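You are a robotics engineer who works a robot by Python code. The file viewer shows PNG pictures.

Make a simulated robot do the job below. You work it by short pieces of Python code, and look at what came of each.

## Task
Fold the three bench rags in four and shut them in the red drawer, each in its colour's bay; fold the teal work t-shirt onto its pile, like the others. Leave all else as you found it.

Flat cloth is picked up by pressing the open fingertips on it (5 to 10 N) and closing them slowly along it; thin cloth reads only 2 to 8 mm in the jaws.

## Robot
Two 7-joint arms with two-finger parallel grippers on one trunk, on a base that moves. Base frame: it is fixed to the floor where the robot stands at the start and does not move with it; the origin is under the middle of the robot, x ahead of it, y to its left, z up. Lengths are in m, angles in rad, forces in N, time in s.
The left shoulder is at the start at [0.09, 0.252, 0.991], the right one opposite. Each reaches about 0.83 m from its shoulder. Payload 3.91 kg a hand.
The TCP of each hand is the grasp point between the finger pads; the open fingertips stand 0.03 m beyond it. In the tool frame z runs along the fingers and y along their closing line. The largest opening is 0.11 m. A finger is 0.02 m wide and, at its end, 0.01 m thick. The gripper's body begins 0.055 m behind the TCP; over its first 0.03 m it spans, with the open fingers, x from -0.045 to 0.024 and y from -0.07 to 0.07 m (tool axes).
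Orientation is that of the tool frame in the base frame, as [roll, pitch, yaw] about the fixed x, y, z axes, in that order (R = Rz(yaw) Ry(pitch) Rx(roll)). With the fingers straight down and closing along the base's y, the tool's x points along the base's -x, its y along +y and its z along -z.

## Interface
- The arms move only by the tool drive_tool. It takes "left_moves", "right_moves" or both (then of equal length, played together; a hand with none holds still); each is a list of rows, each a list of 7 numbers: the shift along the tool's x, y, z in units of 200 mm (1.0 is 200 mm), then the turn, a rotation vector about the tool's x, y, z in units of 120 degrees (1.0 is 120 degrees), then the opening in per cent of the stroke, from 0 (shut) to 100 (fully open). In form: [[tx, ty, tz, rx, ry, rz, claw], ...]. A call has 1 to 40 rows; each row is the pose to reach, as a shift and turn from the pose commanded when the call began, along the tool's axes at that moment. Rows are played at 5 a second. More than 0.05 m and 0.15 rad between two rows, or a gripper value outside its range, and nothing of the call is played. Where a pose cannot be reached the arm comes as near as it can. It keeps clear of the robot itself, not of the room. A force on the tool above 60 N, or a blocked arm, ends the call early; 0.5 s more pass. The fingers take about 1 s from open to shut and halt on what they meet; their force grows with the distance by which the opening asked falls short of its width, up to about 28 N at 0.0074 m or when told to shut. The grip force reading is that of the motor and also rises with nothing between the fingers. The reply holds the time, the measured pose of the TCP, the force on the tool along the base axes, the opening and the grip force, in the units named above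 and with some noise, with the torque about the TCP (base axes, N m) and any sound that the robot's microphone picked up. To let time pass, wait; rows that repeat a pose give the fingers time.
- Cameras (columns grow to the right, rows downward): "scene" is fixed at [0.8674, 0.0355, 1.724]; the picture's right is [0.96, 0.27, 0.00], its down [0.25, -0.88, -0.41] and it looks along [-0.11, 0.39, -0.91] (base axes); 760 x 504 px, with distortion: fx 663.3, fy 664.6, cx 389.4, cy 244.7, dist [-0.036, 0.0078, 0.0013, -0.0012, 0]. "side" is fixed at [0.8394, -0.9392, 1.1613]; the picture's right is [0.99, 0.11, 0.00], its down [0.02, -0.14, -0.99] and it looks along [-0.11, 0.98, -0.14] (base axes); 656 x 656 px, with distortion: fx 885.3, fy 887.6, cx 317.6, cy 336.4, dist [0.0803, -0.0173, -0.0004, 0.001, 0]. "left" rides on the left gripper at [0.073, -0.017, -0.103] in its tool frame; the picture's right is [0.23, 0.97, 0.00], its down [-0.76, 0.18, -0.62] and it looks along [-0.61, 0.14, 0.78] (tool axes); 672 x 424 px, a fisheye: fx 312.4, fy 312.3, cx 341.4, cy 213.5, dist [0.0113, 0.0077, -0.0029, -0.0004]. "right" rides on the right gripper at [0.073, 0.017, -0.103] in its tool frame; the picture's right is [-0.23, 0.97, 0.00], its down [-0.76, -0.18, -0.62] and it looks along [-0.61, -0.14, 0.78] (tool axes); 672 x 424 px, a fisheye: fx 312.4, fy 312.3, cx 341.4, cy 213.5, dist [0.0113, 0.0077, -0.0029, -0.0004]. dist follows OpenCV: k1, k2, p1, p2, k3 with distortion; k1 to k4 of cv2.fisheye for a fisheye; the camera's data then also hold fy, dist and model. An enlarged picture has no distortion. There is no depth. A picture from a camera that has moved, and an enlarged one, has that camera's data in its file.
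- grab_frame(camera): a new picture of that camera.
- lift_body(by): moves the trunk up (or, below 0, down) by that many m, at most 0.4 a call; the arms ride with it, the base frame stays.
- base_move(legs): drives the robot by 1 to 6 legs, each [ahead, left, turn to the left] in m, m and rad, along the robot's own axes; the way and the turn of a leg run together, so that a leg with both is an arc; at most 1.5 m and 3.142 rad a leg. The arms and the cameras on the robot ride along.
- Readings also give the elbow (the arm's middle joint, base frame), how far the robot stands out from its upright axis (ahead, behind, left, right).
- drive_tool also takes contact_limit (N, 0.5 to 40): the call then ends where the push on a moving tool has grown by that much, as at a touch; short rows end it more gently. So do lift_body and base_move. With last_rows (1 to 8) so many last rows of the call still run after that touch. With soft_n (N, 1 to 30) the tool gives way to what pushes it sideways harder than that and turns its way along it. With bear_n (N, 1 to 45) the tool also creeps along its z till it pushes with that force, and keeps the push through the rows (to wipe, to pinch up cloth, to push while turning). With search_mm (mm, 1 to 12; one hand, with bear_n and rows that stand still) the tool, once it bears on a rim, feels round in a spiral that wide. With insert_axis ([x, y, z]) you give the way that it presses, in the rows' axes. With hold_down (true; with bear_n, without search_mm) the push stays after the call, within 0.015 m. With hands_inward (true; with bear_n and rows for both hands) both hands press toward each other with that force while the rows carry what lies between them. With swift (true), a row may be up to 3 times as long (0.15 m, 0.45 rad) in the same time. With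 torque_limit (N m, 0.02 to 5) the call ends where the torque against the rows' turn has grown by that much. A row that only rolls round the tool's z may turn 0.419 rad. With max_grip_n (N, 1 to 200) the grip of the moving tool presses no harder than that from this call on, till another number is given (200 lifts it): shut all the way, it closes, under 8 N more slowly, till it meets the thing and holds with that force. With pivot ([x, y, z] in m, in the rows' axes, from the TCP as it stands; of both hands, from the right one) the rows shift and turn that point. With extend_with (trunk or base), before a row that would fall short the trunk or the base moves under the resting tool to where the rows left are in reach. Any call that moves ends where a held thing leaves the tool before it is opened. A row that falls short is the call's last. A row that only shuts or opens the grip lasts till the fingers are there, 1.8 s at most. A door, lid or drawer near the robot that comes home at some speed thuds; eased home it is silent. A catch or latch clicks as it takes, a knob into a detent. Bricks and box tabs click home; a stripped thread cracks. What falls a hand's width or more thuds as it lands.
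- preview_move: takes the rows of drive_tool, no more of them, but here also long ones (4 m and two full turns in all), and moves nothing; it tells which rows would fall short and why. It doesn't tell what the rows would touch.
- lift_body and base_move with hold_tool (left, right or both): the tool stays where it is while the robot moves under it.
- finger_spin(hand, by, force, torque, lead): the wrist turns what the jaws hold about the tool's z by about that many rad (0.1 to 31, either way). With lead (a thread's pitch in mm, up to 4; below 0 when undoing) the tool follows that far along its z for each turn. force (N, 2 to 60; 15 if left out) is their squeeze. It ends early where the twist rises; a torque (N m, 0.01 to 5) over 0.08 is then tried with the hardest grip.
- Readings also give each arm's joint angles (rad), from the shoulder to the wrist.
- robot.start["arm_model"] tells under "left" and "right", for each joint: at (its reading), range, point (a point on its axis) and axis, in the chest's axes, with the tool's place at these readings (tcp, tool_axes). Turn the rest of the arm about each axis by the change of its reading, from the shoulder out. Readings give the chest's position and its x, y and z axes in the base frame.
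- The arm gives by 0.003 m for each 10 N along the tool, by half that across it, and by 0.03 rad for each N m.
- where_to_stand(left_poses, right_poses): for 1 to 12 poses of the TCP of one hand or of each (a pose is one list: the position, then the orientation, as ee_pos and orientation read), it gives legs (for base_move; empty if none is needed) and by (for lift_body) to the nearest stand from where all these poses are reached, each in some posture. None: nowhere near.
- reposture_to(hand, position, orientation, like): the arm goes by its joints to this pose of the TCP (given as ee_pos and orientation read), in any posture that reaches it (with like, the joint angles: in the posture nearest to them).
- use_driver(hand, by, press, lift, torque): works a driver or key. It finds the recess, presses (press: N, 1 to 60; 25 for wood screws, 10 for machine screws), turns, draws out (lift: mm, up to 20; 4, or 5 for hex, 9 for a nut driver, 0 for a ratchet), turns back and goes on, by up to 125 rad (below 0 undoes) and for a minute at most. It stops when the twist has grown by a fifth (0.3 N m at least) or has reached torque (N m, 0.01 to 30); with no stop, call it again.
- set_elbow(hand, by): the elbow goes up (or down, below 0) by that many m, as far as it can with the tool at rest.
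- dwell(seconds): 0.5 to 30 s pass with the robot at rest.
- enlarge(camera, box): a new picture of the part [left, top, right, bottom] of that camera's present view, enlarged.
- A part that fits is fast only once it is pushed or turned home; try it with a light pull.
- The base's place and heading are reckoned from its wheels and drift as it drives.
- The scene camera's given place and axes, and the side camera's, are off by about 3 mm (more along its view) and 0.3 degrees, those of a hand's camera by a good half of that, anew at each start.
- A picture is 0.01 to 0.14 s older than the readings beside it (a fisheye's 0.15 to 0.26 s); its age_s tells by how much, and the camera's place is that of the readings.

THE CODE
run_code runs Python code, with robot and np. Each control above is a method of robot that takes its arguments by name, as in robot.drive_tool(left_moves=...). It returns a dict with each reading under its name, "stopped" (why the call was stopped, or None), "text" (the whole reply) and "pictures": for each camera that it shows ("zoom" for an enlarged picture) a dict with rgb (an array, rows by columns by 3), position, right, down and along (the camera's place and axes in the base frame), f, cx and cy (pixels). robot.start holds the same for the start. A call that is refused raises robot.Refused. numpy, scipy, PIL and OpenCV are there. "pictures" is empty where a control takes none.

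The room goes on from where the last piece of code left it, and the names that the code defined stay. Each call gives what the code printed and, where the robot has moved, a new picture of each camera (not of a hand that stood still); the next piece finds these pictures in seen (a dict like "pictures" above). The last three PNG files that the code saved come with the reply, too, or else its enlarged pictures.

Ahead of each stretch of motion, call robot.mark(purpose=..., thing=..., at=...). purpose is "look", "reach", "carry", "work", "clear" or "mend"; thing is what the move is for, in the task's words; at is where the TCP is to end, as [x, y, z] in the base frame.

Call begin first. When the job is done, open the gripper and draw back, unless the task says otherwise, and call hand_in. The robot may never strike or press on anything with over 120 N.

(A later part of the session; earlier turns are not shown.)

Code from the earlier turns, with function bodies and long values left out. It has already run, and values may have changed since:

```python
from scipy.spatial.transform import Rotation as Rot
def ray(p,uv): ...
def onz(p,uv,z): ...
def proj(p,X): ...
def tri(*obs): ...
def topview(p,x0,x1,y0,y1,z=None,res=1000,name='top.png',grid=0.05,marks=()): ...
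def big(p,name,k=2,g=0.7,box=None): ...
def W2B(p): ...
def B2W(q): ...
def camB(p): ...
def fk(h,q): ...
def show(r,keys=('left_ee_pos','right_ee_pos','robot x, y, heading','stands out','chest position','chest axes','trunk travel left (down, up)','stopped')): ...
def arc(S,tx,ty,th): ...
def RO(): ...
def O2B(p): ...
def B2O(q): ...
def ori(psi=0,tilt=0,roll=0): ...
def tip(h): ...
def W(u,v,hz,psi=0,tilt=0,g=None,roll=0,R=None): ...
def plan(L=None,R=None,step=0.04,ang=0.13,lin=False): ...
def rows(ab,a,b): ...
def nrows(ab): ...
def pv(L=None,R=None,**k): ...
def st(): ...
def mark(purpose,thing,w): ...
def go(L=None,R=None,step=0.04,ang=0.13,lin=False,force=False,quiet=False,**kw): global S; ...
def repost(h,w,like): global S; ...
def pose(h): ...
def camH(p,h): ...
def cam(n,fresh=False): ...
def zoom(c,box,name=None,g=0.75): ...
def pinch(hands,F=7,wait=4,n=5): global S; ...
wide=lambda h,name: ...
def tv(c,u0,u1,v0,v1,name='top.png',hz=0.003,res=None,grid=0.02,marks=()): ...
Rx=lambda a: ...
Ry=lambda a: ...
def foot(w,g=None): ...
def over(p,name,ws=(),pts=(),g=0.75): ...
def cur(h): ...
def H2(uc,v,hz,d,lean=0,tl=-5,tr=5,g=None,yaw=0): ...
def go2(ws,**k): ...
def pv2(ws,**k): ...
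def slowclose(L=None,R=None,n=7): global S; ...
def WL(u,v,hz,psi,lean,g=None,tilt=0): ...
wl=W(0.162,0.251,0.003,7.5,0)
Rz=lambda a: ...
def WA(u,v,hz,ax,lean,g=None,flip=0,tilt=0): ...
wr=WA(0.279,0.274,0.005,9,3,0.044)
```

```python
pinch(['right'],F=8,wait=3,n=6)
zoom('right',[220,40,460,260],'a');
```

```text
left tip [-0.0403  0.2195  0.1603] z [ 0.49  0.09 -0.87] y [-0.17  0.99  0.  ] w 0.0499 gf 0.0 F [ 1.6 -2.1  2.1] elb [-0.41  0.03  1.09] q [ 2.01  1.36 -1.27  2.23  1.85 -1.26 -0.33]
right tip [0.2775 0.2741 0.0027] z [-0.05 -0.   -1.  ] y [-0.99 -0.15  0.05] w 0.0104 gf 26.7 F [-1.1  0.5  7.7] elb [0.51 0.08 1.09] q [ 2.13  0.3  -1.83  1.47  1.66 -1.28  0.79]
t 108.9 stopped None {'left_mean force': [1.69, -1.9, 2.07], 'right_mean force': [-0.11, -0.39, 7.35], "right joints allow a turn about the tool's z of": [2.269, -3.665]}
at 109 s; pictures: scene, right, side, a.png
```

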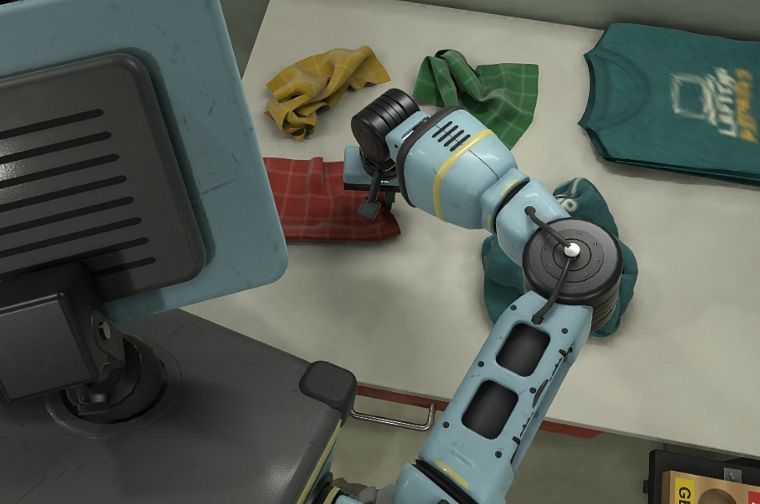

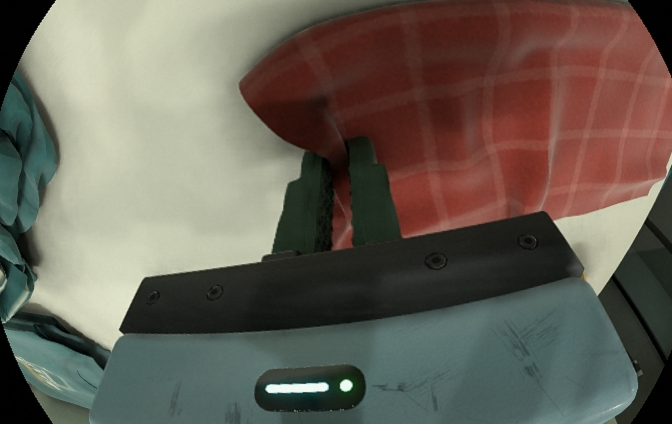

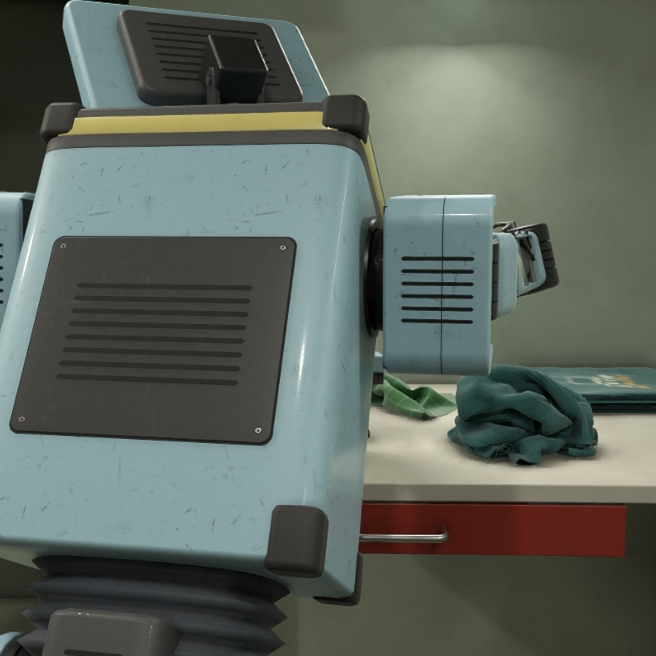

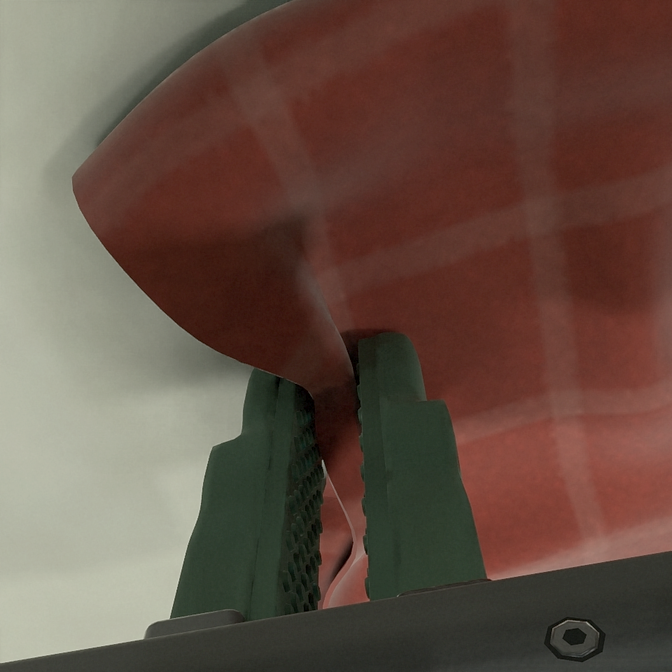

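```python
wr=WA(0.165,0.257,0.115,9,3)
mark('work','red bench rag',wr)
go(None,[WA(0.265,0.272,0.04,9,3),WA(0.225,0.266,0.092,9,3),wr],step=0.02)
zoom('left',[220,10,460,230],'a');tv('left',-0.03,0.25,0.12,0.38,'b.png');zoom('right',[180,0,560,300],'c');
```

```text
left tip [-0.0399  0.2199  0.1604] z [ 0.49  0.09 -0.87] y [-0.17  0.99  0.  ] w 0.0499 gf 0.1 F [ 1.3 -2.1  2. ] elb [-0.41  0.03  1.09] q [ 2.01  1.36 -1.28  2.23  1.84 -1.25 -0.33]
right tip [0.1658 0.257  0.1101] z [-0.05 -0.01 -1.  ] y [-0.99 -0.15  0.05] w 0.0093 gf 24.2 F [ 0.4 -0.1  0. ] elb [0.43 0.1  1.15] q [ 2.27  0.06 -1.69  1.4   1.79 -1.46  0.95]
t 111.2 stopped None {"right joints allow a turn about the tool's z of": [2.094, -3.84]}
at 112 s; pictures: scene, right, side, a.png, b.png, c.png
```

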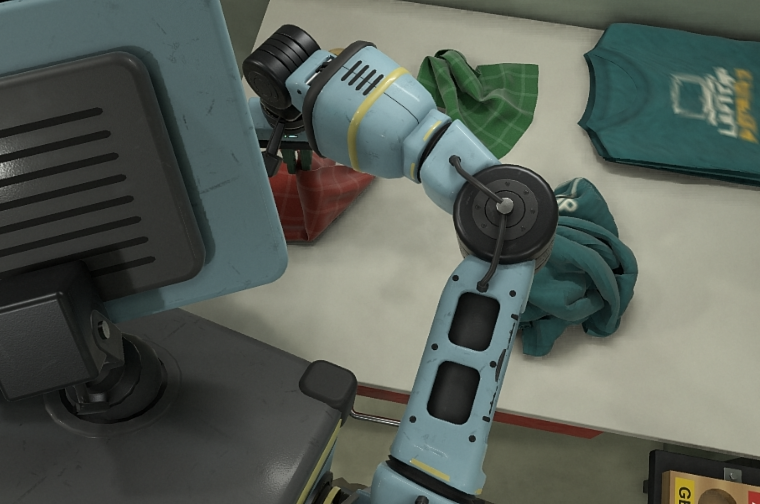

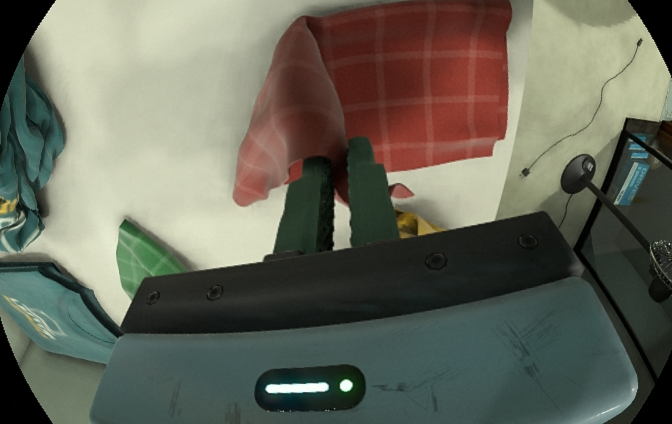

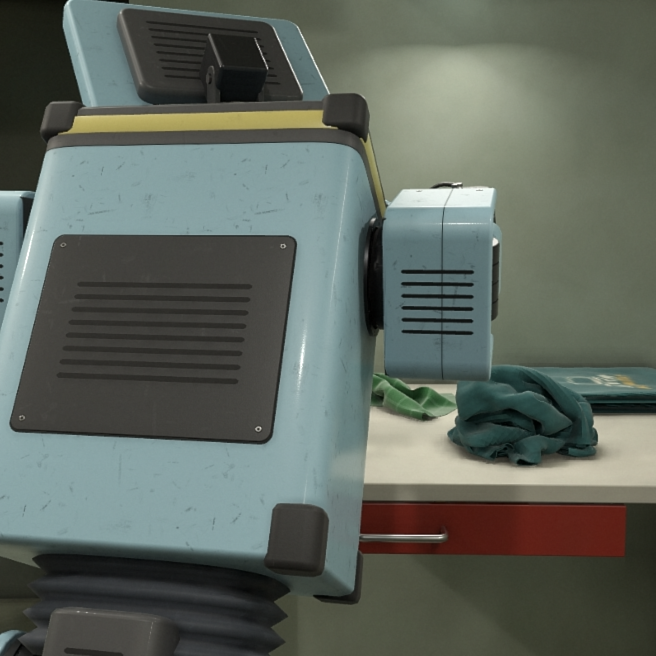

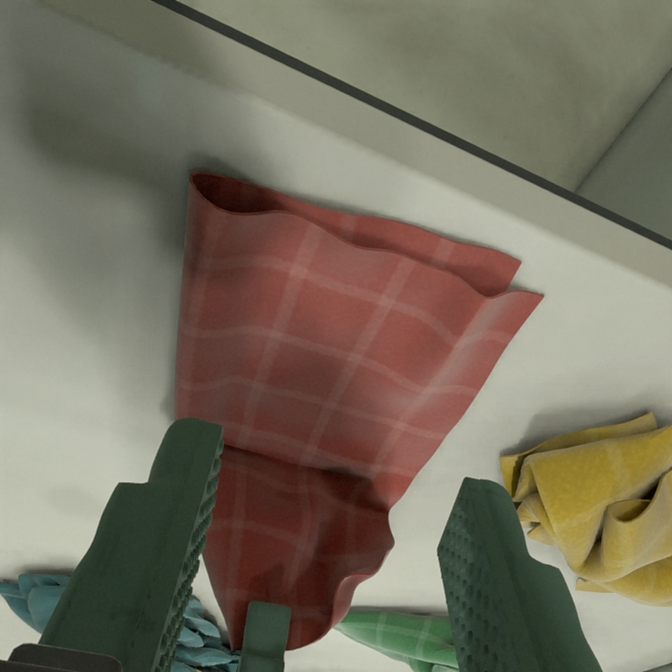

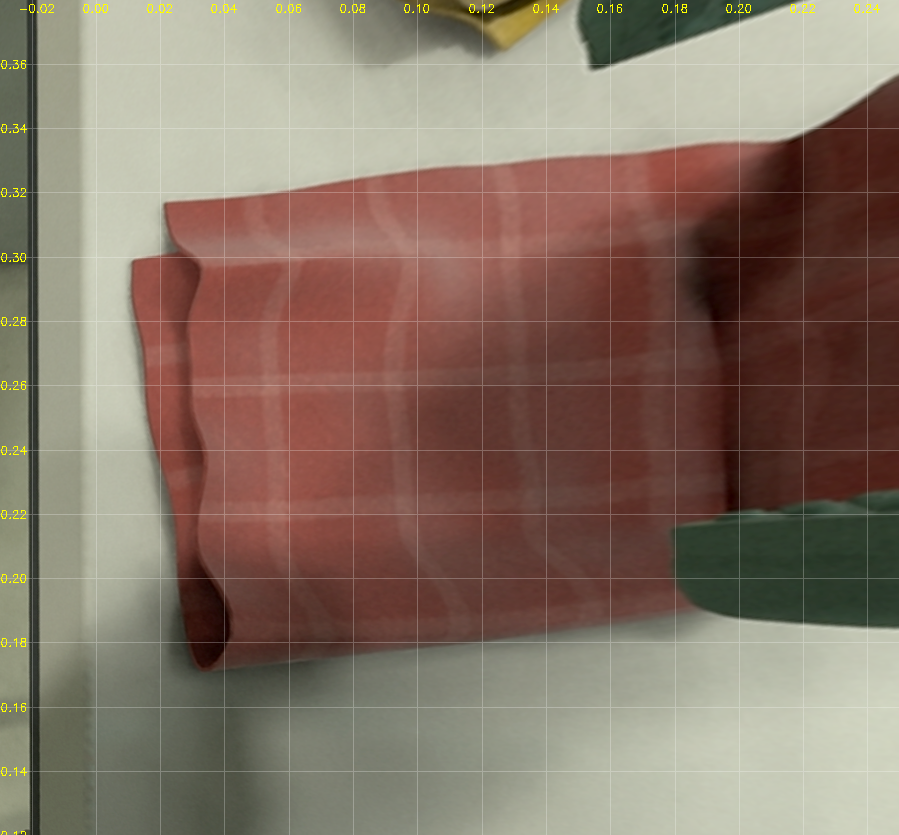

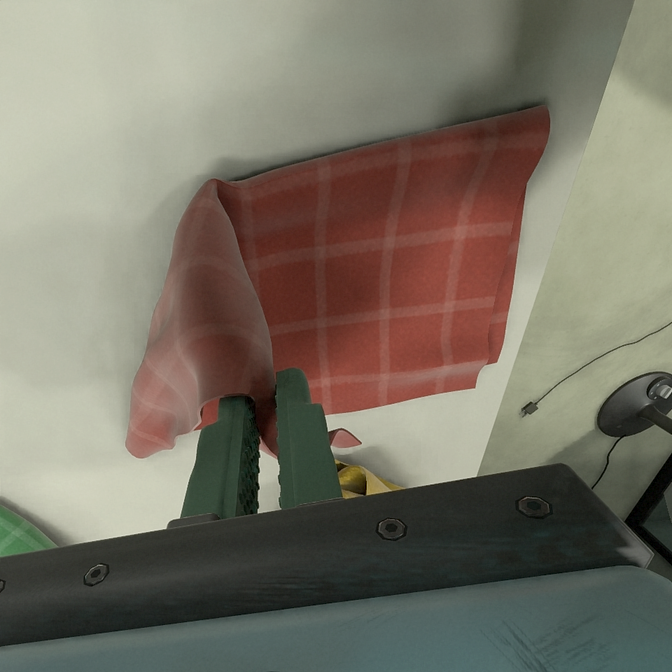

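```python
zoom('scene',[250,120,400,260],'a');zoom('right',[220,100,420,260],'b');zoom('left',[260,120,380,240],'c');
```

```text
at 112 s; pictures: a.png, b.png, c.png
```

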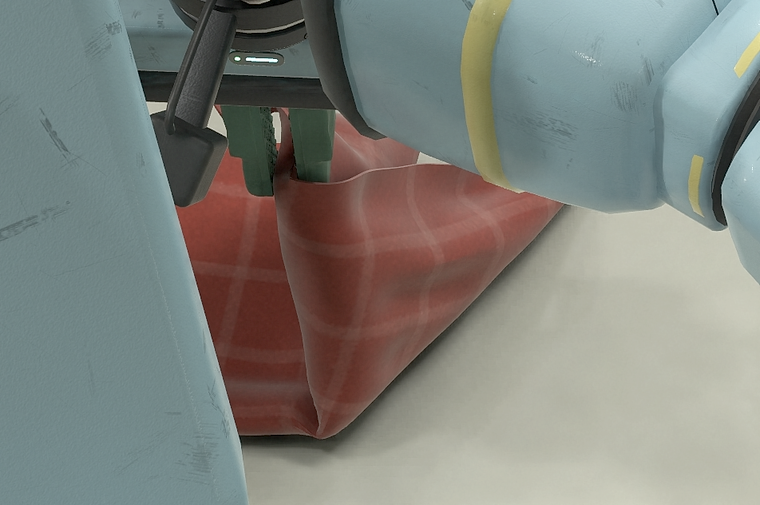

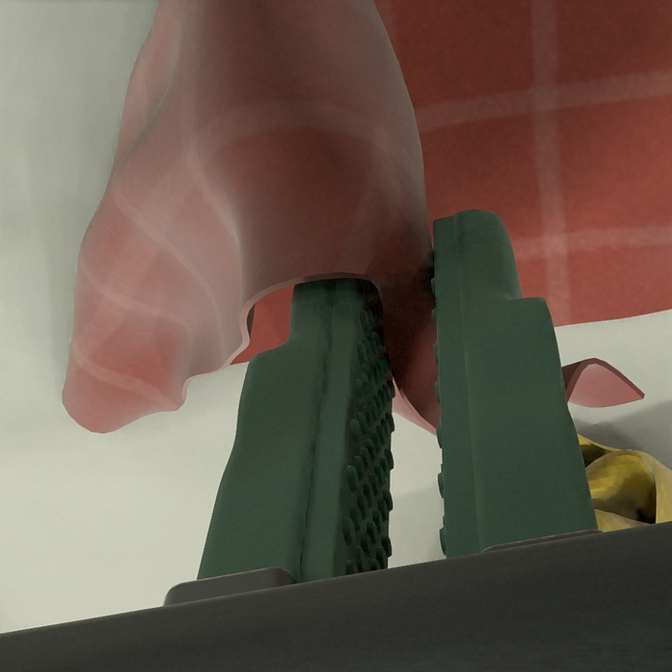

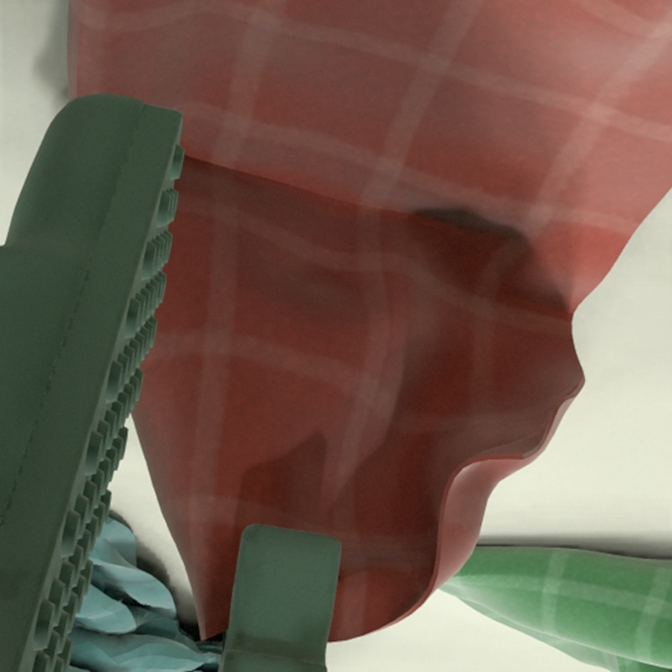

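```python
wr=WA(0.043,0.243,0.012,6,15)
mark('work','red bench rag',wr)
go([W(-0.09,0.23,0.17,-80,35),W(-0.11,0.24,0.17,-80,40),W(-0.11,0.24,0.17,-80,40)],[WA(0.11,0.25,0.092,8,8),WA(0.06,0.245,0.045,7,13),wr],step=0.018)
zoom('left',[200,10,480,230],'a');zoom('right',[120,0,560,300],'c');
```

```text
left tip [-0.1105  0.2397  0.1695] z [ 0.64  0.11 -0.76] y [-0.17  0.98 -0.  ] w 0.0499 gf 0.0 F [ 2.  -2.2  2.3] elb [-0.44 -0.03  1.09] q [ 1.94  1.58 -1.26  2.08  2.11 -1.16 -0.75]
right tip [0.043  0.2432 0.0124] z [-0.26 -0.03 -0.97] y [-0.96 -0.11  0.26] w 0.0093 gf 23.8 F [0.  0.1 0.4] elb [0.36 0.11 1.07] q [ 2.06 -0.15 -1.73  1.23  1.72 -1.18  1.03]
t 114.4 stopped None {"left joints allow a turn about the tool's z of": [2.094, -3.665], "right joints allow a turn about the tool's z of": [1.92, -4.014]}
at 114 s; pictures: scene, right, left, side, a.png, c.png
```

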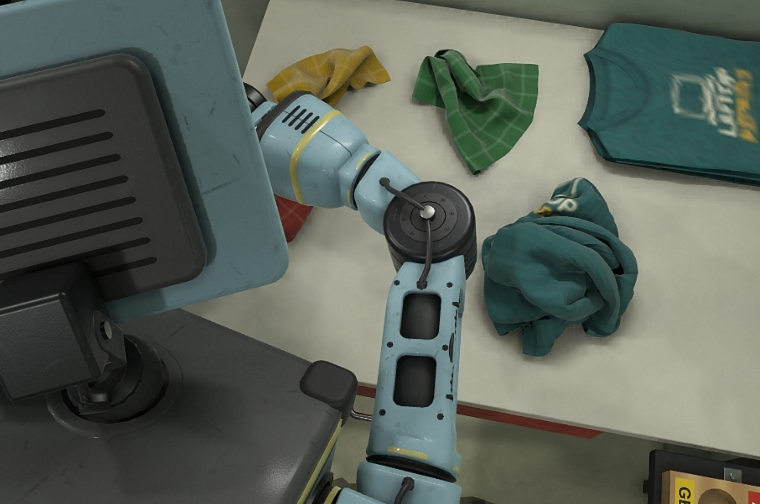

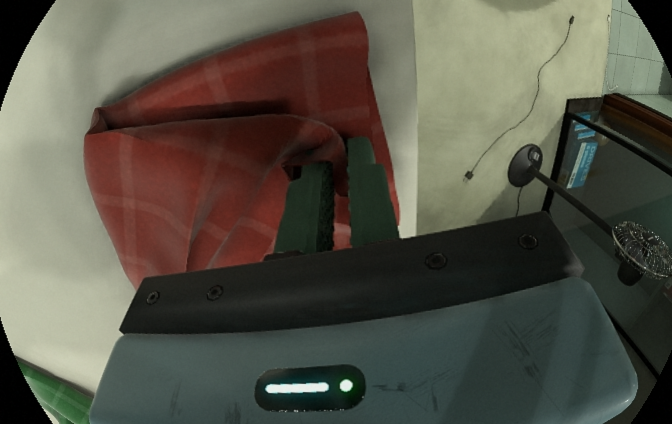

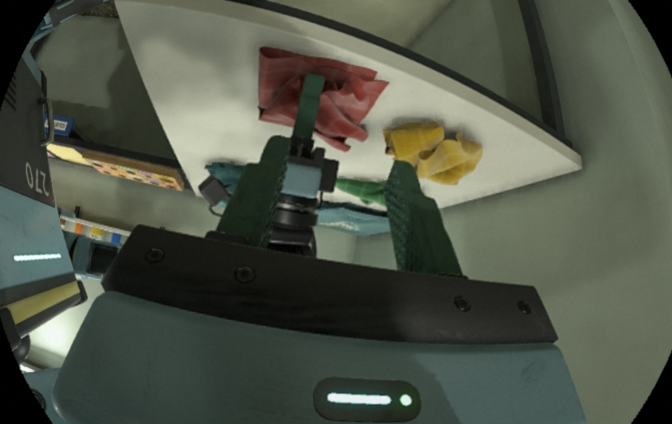

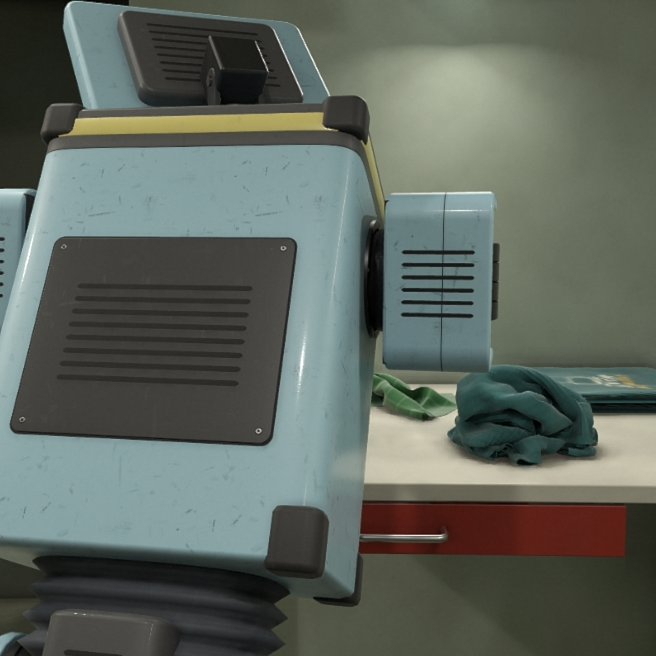

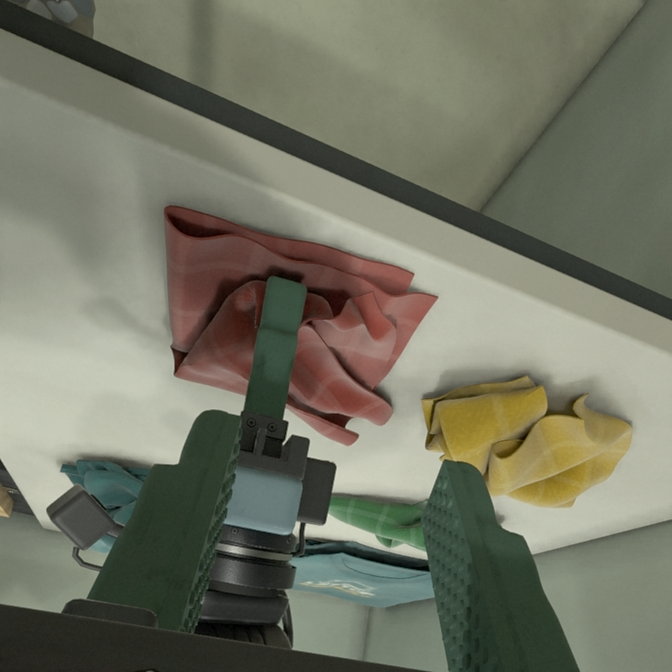

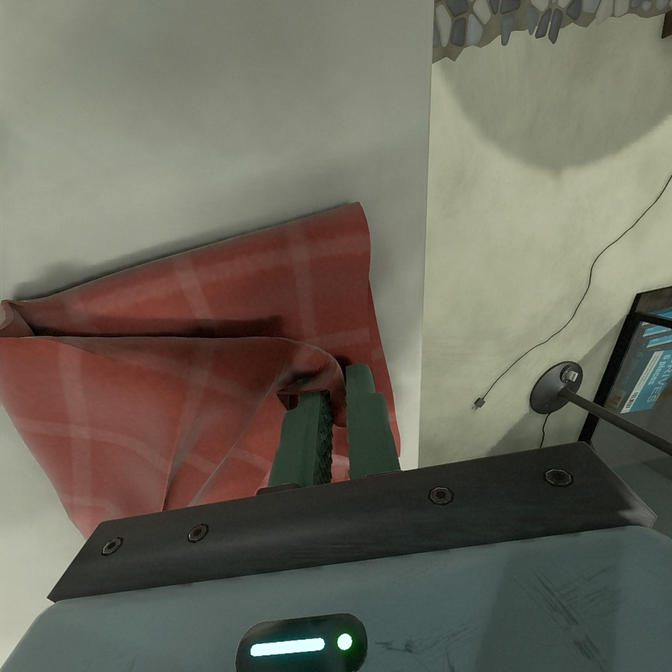

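```python
wr=WA(0.296,0.272,0.012,9,-10)
mark('mend','red bench rag',wr)
go([W(-0.09,0.23,0.17,-80,35),W(-0.05,0.22,0.16,-80,25),W(-0.05,0.22,0.16,-80,25),W(-0.05,0.22,0.16,-80,25)],[WA(0.10,0.25,0.085,8,8),WA(0.17,0.258,0.11,9,3),WA(0.25,0.267,0.07,9,-5),wr],step=0.022)
zoom('left',[200,10,480,230],'a');zoom('right',[180,0,660,300],'c');tv('scene',0.08,0.36,0.12,0.38,'b.png');
```

```text
left tip [-0.0496  0.2202  0.1603] z [ 0.42  0.07 -0.91] y [-0.17  0.99 -0.  ] w 0.0499 gf 0.0 F [ 1.5 -2.2  2. ] elb [-0.41  0.04  1.09] q [ 2.06  1.34 -1.3   2.21  1.84 -1.34 -0.31]
right tip [0.2961 0.2708 0.0112] z [ 0.17  0.03 -0.98] y [-0.97 -0.15 -0.17] w 0.0093 gf 23.9 F [0.1 0.1 0.1] elb [0.49 0.08 1.11] q [ 2.2   0.23 -1.91  1.49  1.58 -1.4   0.89]
t 117.7 stopped None {"left joints allow a turn about the tool's z of": [2.618, -3.316], "right joints allow a turn about the tool's z of": [2.094, -3.84]}
at 118 s; pictures: scene, right, left, side, a.png, c.png, b.png
```

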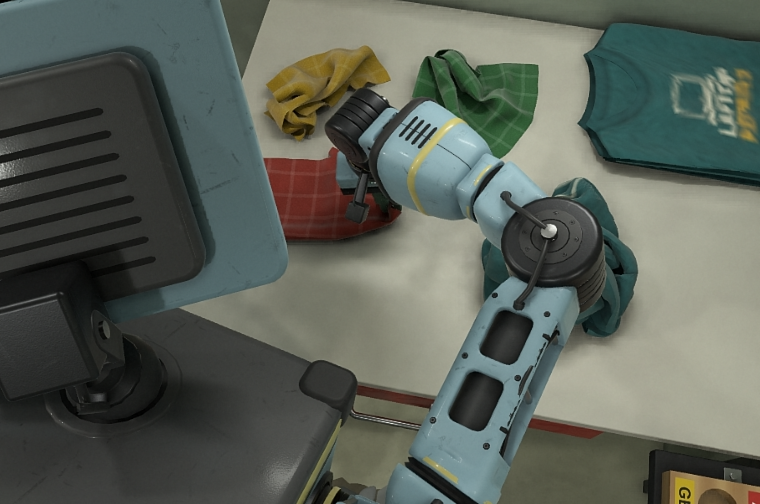

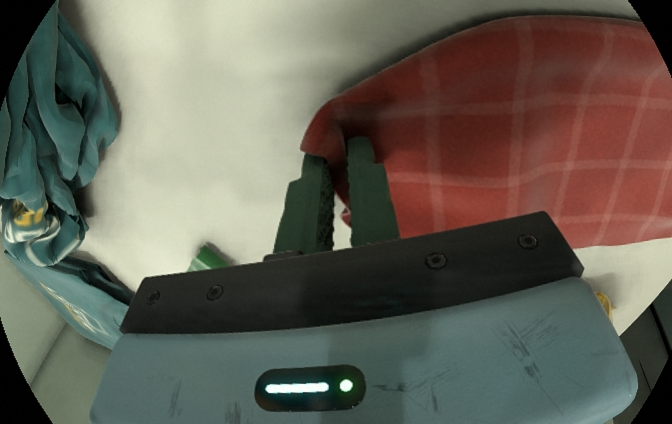

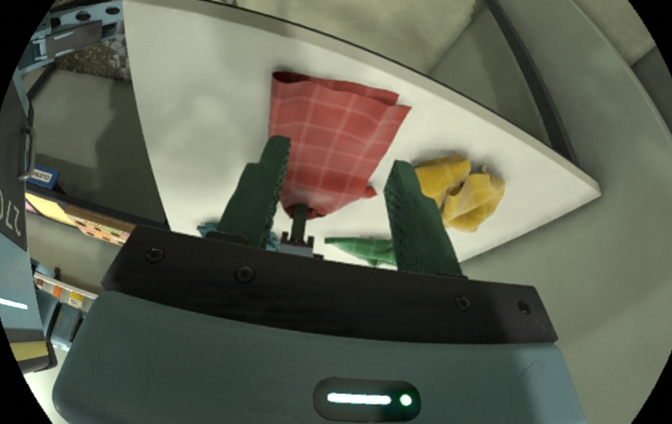

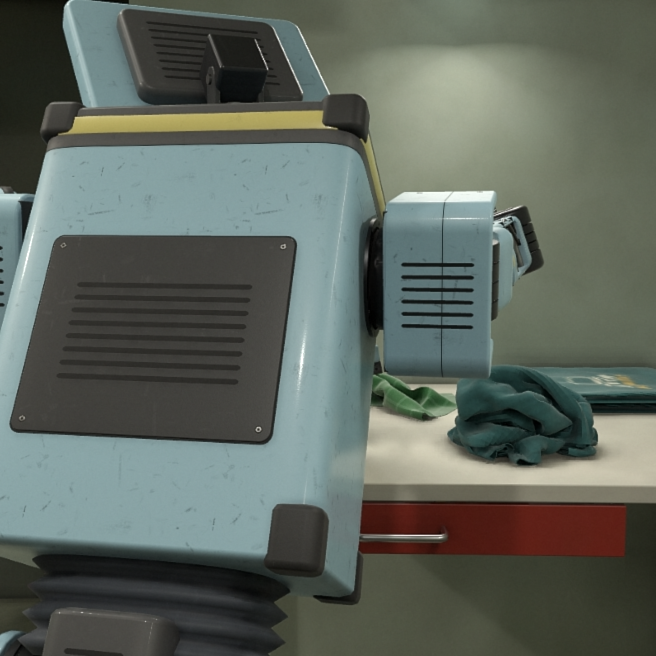

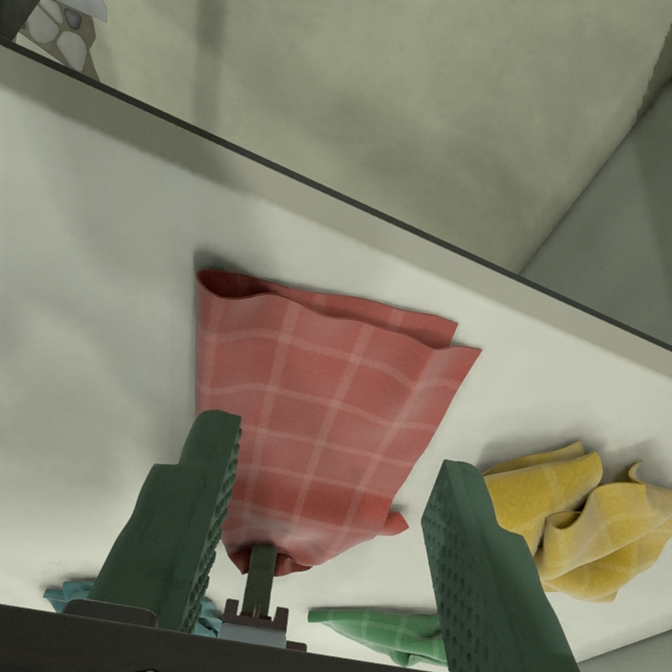

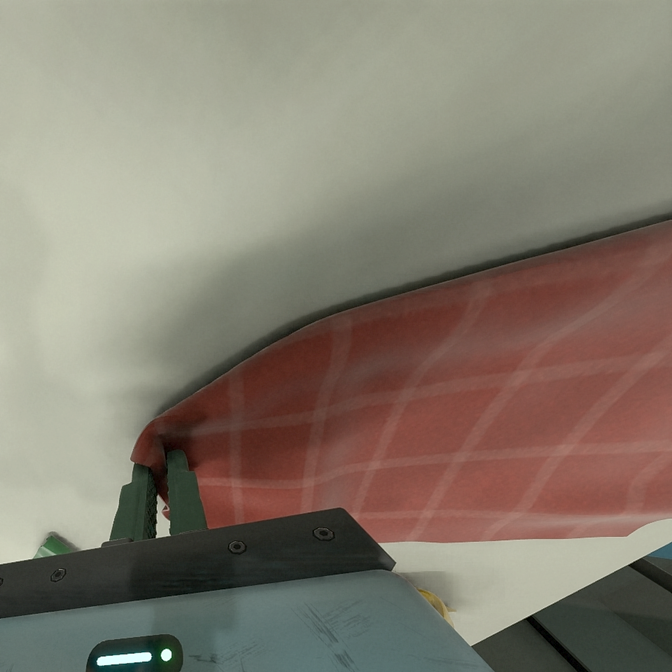

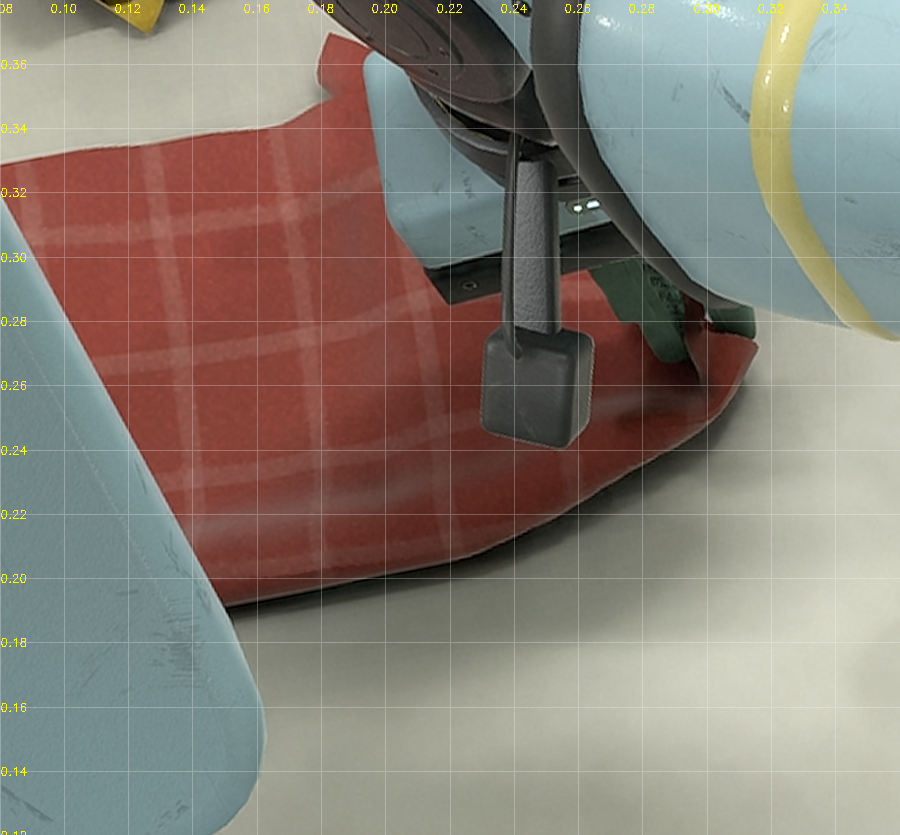

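```python
wr=W(0.33,0.31,0.11,85,10,0.045)
mark('mend','red bench rag',wr)
go([None,None,W(0.0,0.27,0.11,-85,10,0.045)],[WA(0.30,0.272,0.012,9,-10,0.04),WA(0.30,0.275,0.045,20,-8,0.045),wr],step=[0.002,0.02,0.03])
tv('left',-0.03,0.25,0.12,0.40,'a.png');tv('right',0.10,0.38,0.14,0.42,'b.png');
```

```text
left tip [-0.001   0.2702  0.1095] z [ 0.17  0.01 -0.99] y [-0.09  1.   -0.  ] w 0.0438 gf 0.1 F [ 0.8 -2.4  1.8] elb [-0.33  0.14  1.08] q [ 2.05  0.96 -1.4   1.97  1.64 -1.54 -0.26]
right tip [0.3297 0.3095 0.1103] z [-0.18  0.02 -0.98] y [-0.09 -1.   -0.  ] w 0.0458 gf 0.2 F [ 0.3 -0.7  0.2] elb [0.55 0.06 1.12] q [ 2.22  0.43 -1.65  1.37  1.8  -1.43 -0.76]
t 121.0 stopped None {"left joints allow a turn about the tool's z of": [2.618, -3.142], "right joints allow a turn about the tool's z of": [3.84, -2.269]}
at 121 s; pictures: scene, right, left, side, a.png, b.png
```

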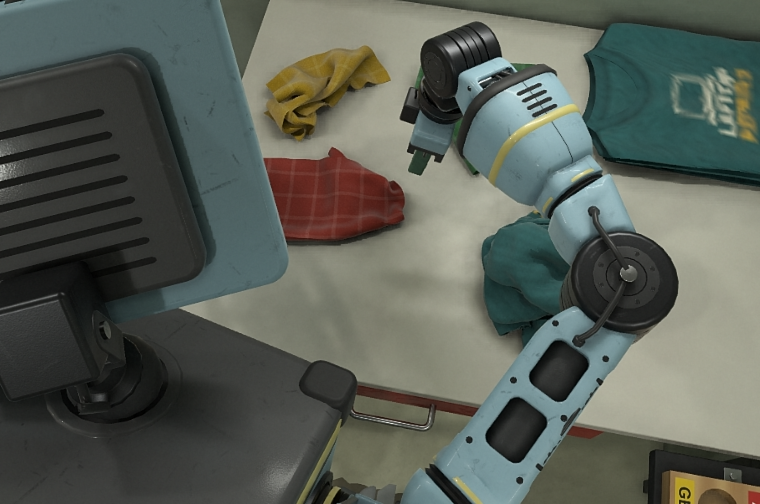

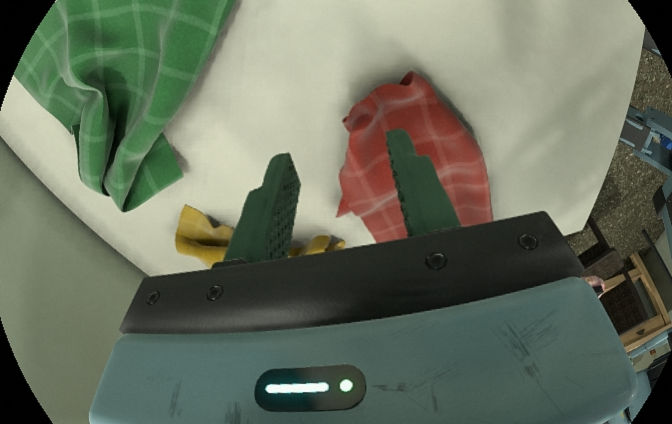

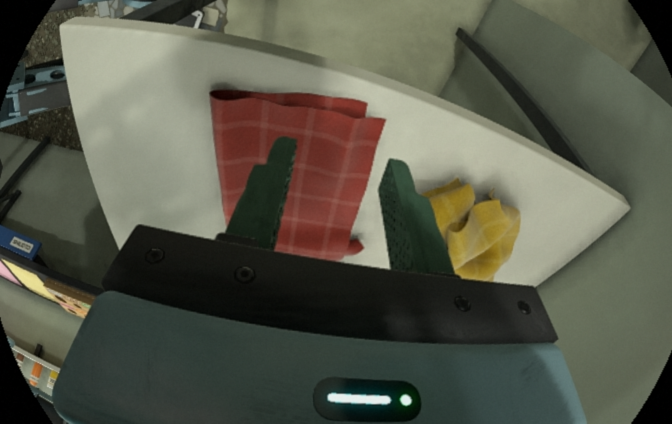

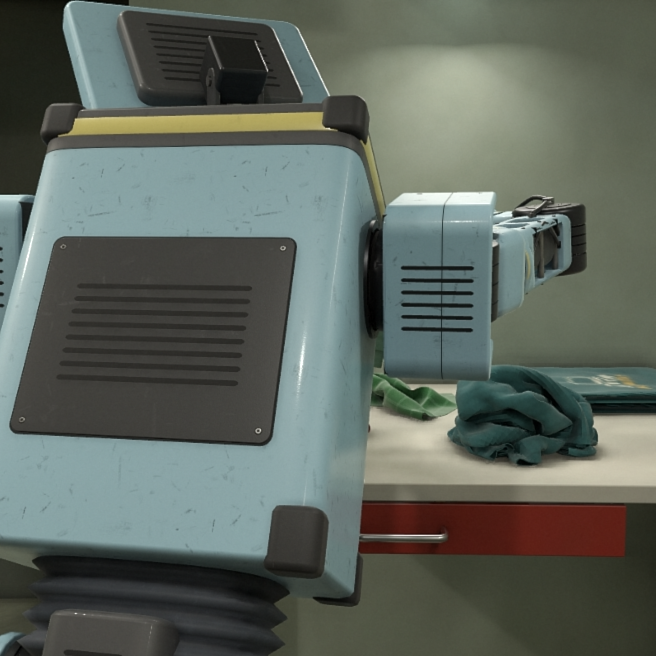

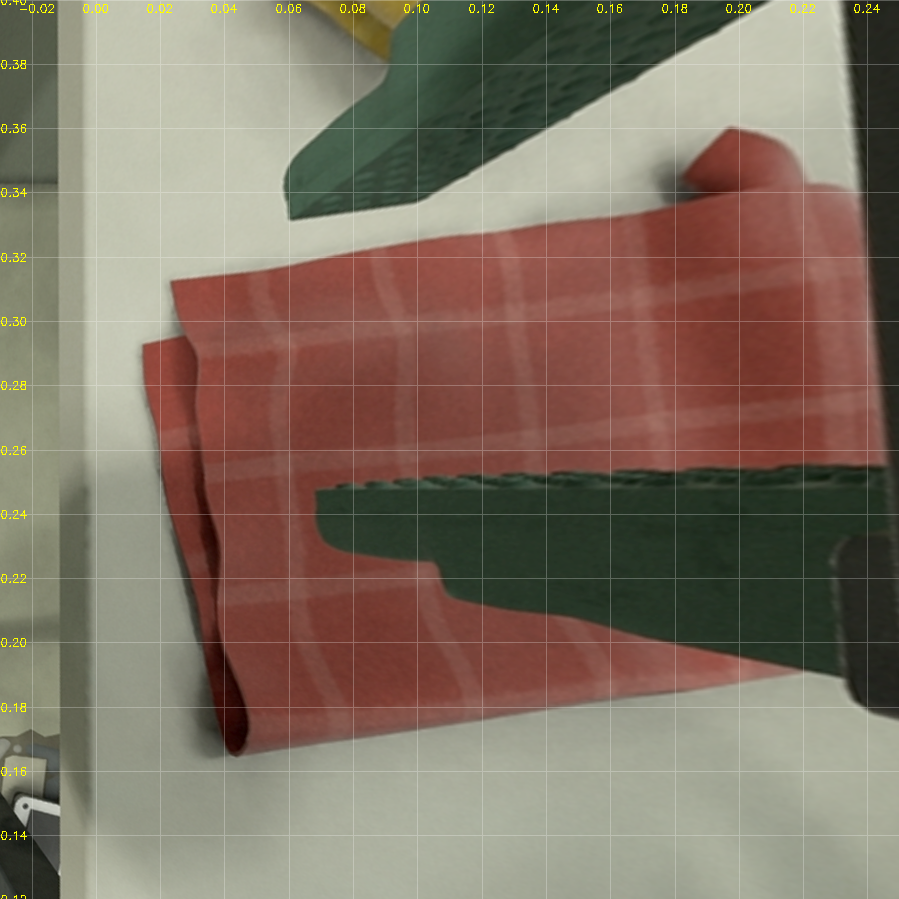

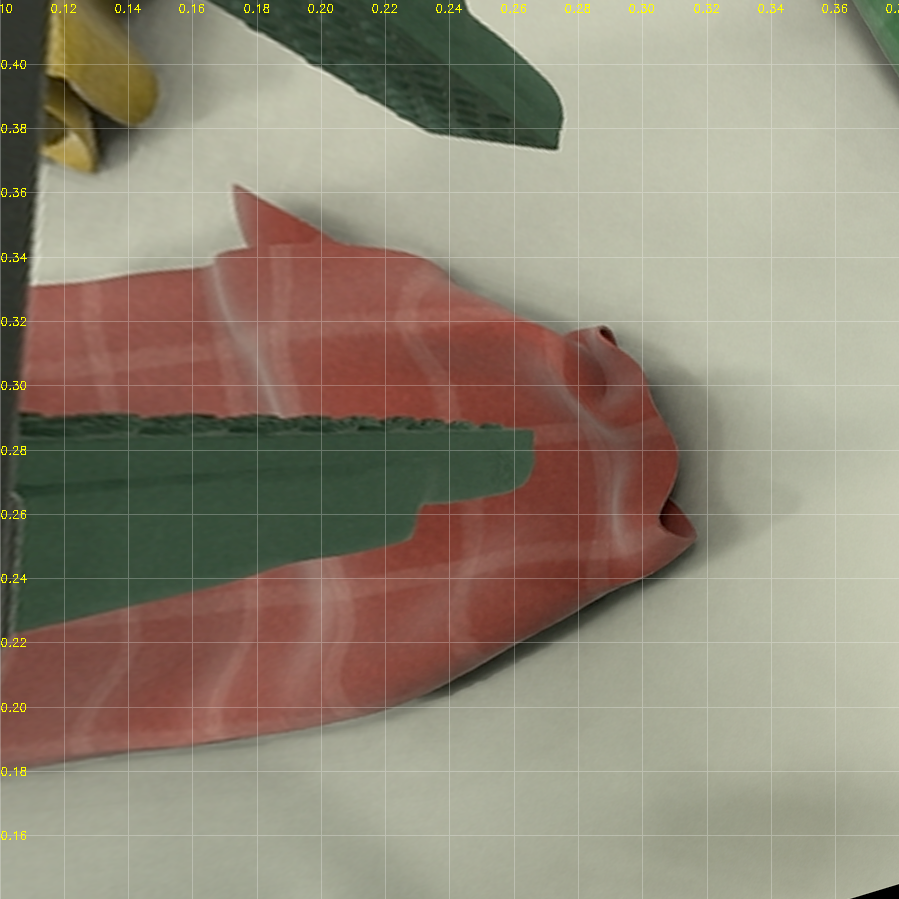

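```python
zoom('right',[320,60,440,180],'a');tv('scene',0.15,0.35,0.19,0.39,'b.png');
```

```text
at 121 s; pictures: a.png, b.png
```

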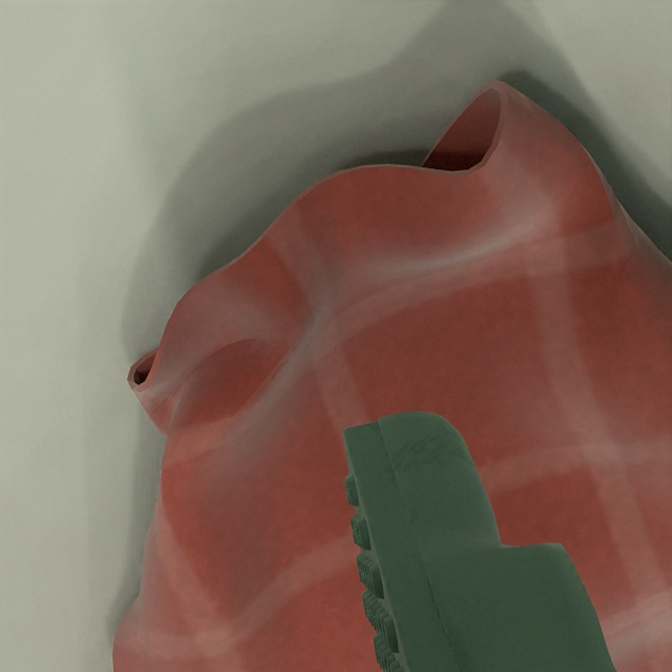

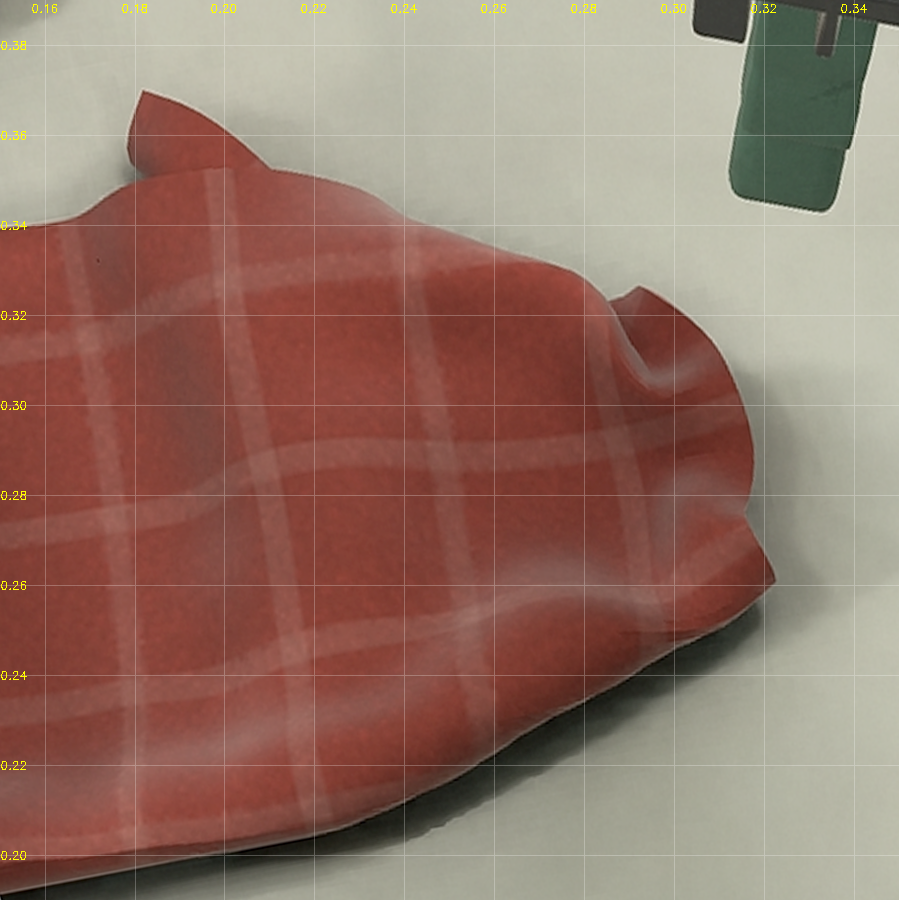

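```python
wl=W(0.0476,0.2855,0.005,-81,0,0.042);wr=W(0.256,0.304,0.006,97,0,0.042)
mark('mend','red bench rag',wl)
go([W(0.045,0.285,0.04,-81,0,0.042),wl],[W(0.26,0.304,0.04,97,0,0.042),wr],step=[0.035,0.018],quiet=True)
pinch(['left','right'],F=7,wait=3,n=6)
zoom('left',[220,40,460,260],'a');zoom('right',[220,40,460,260],'b');
```

```text
left tip [0.0484 0.2865 0.0028] z [ 0.    0.01 -1.  ] y [-0.15  0.99  0.01] w 0.0026 gf 20.8 F [ 0.3 -0.7  6.7] elb [-0.25  0.18  1.04] q [ 1.92  0.7  -1.55  1.79  1.41 -1.5  -0.12]
right tip [0.256  0.3045 0.0037] z [ 0.  0. -1.] y [ 0.12 -0.99 -0.  ] w 0.0072 gf 3.6 F [ 0.2 -1.1  7.6] elb [0.47 0.09 1.08] q [ 2.09  0.17 -1.78  1.28  1.62 -1.36 -0.79]
t 130.6 stopped None {'left_mean force': [0.34, -1.11, 6.58], 'right_mean force': [0.7, -0.87, 6.7], "left joints allow a turn about the tool's z of": [2.793, -3.142], "right joints allow a turn about the tool's z of": [3.84, -2.094]}
at 131 s; pictures: scene, right, left, side, a.png, b.png
```

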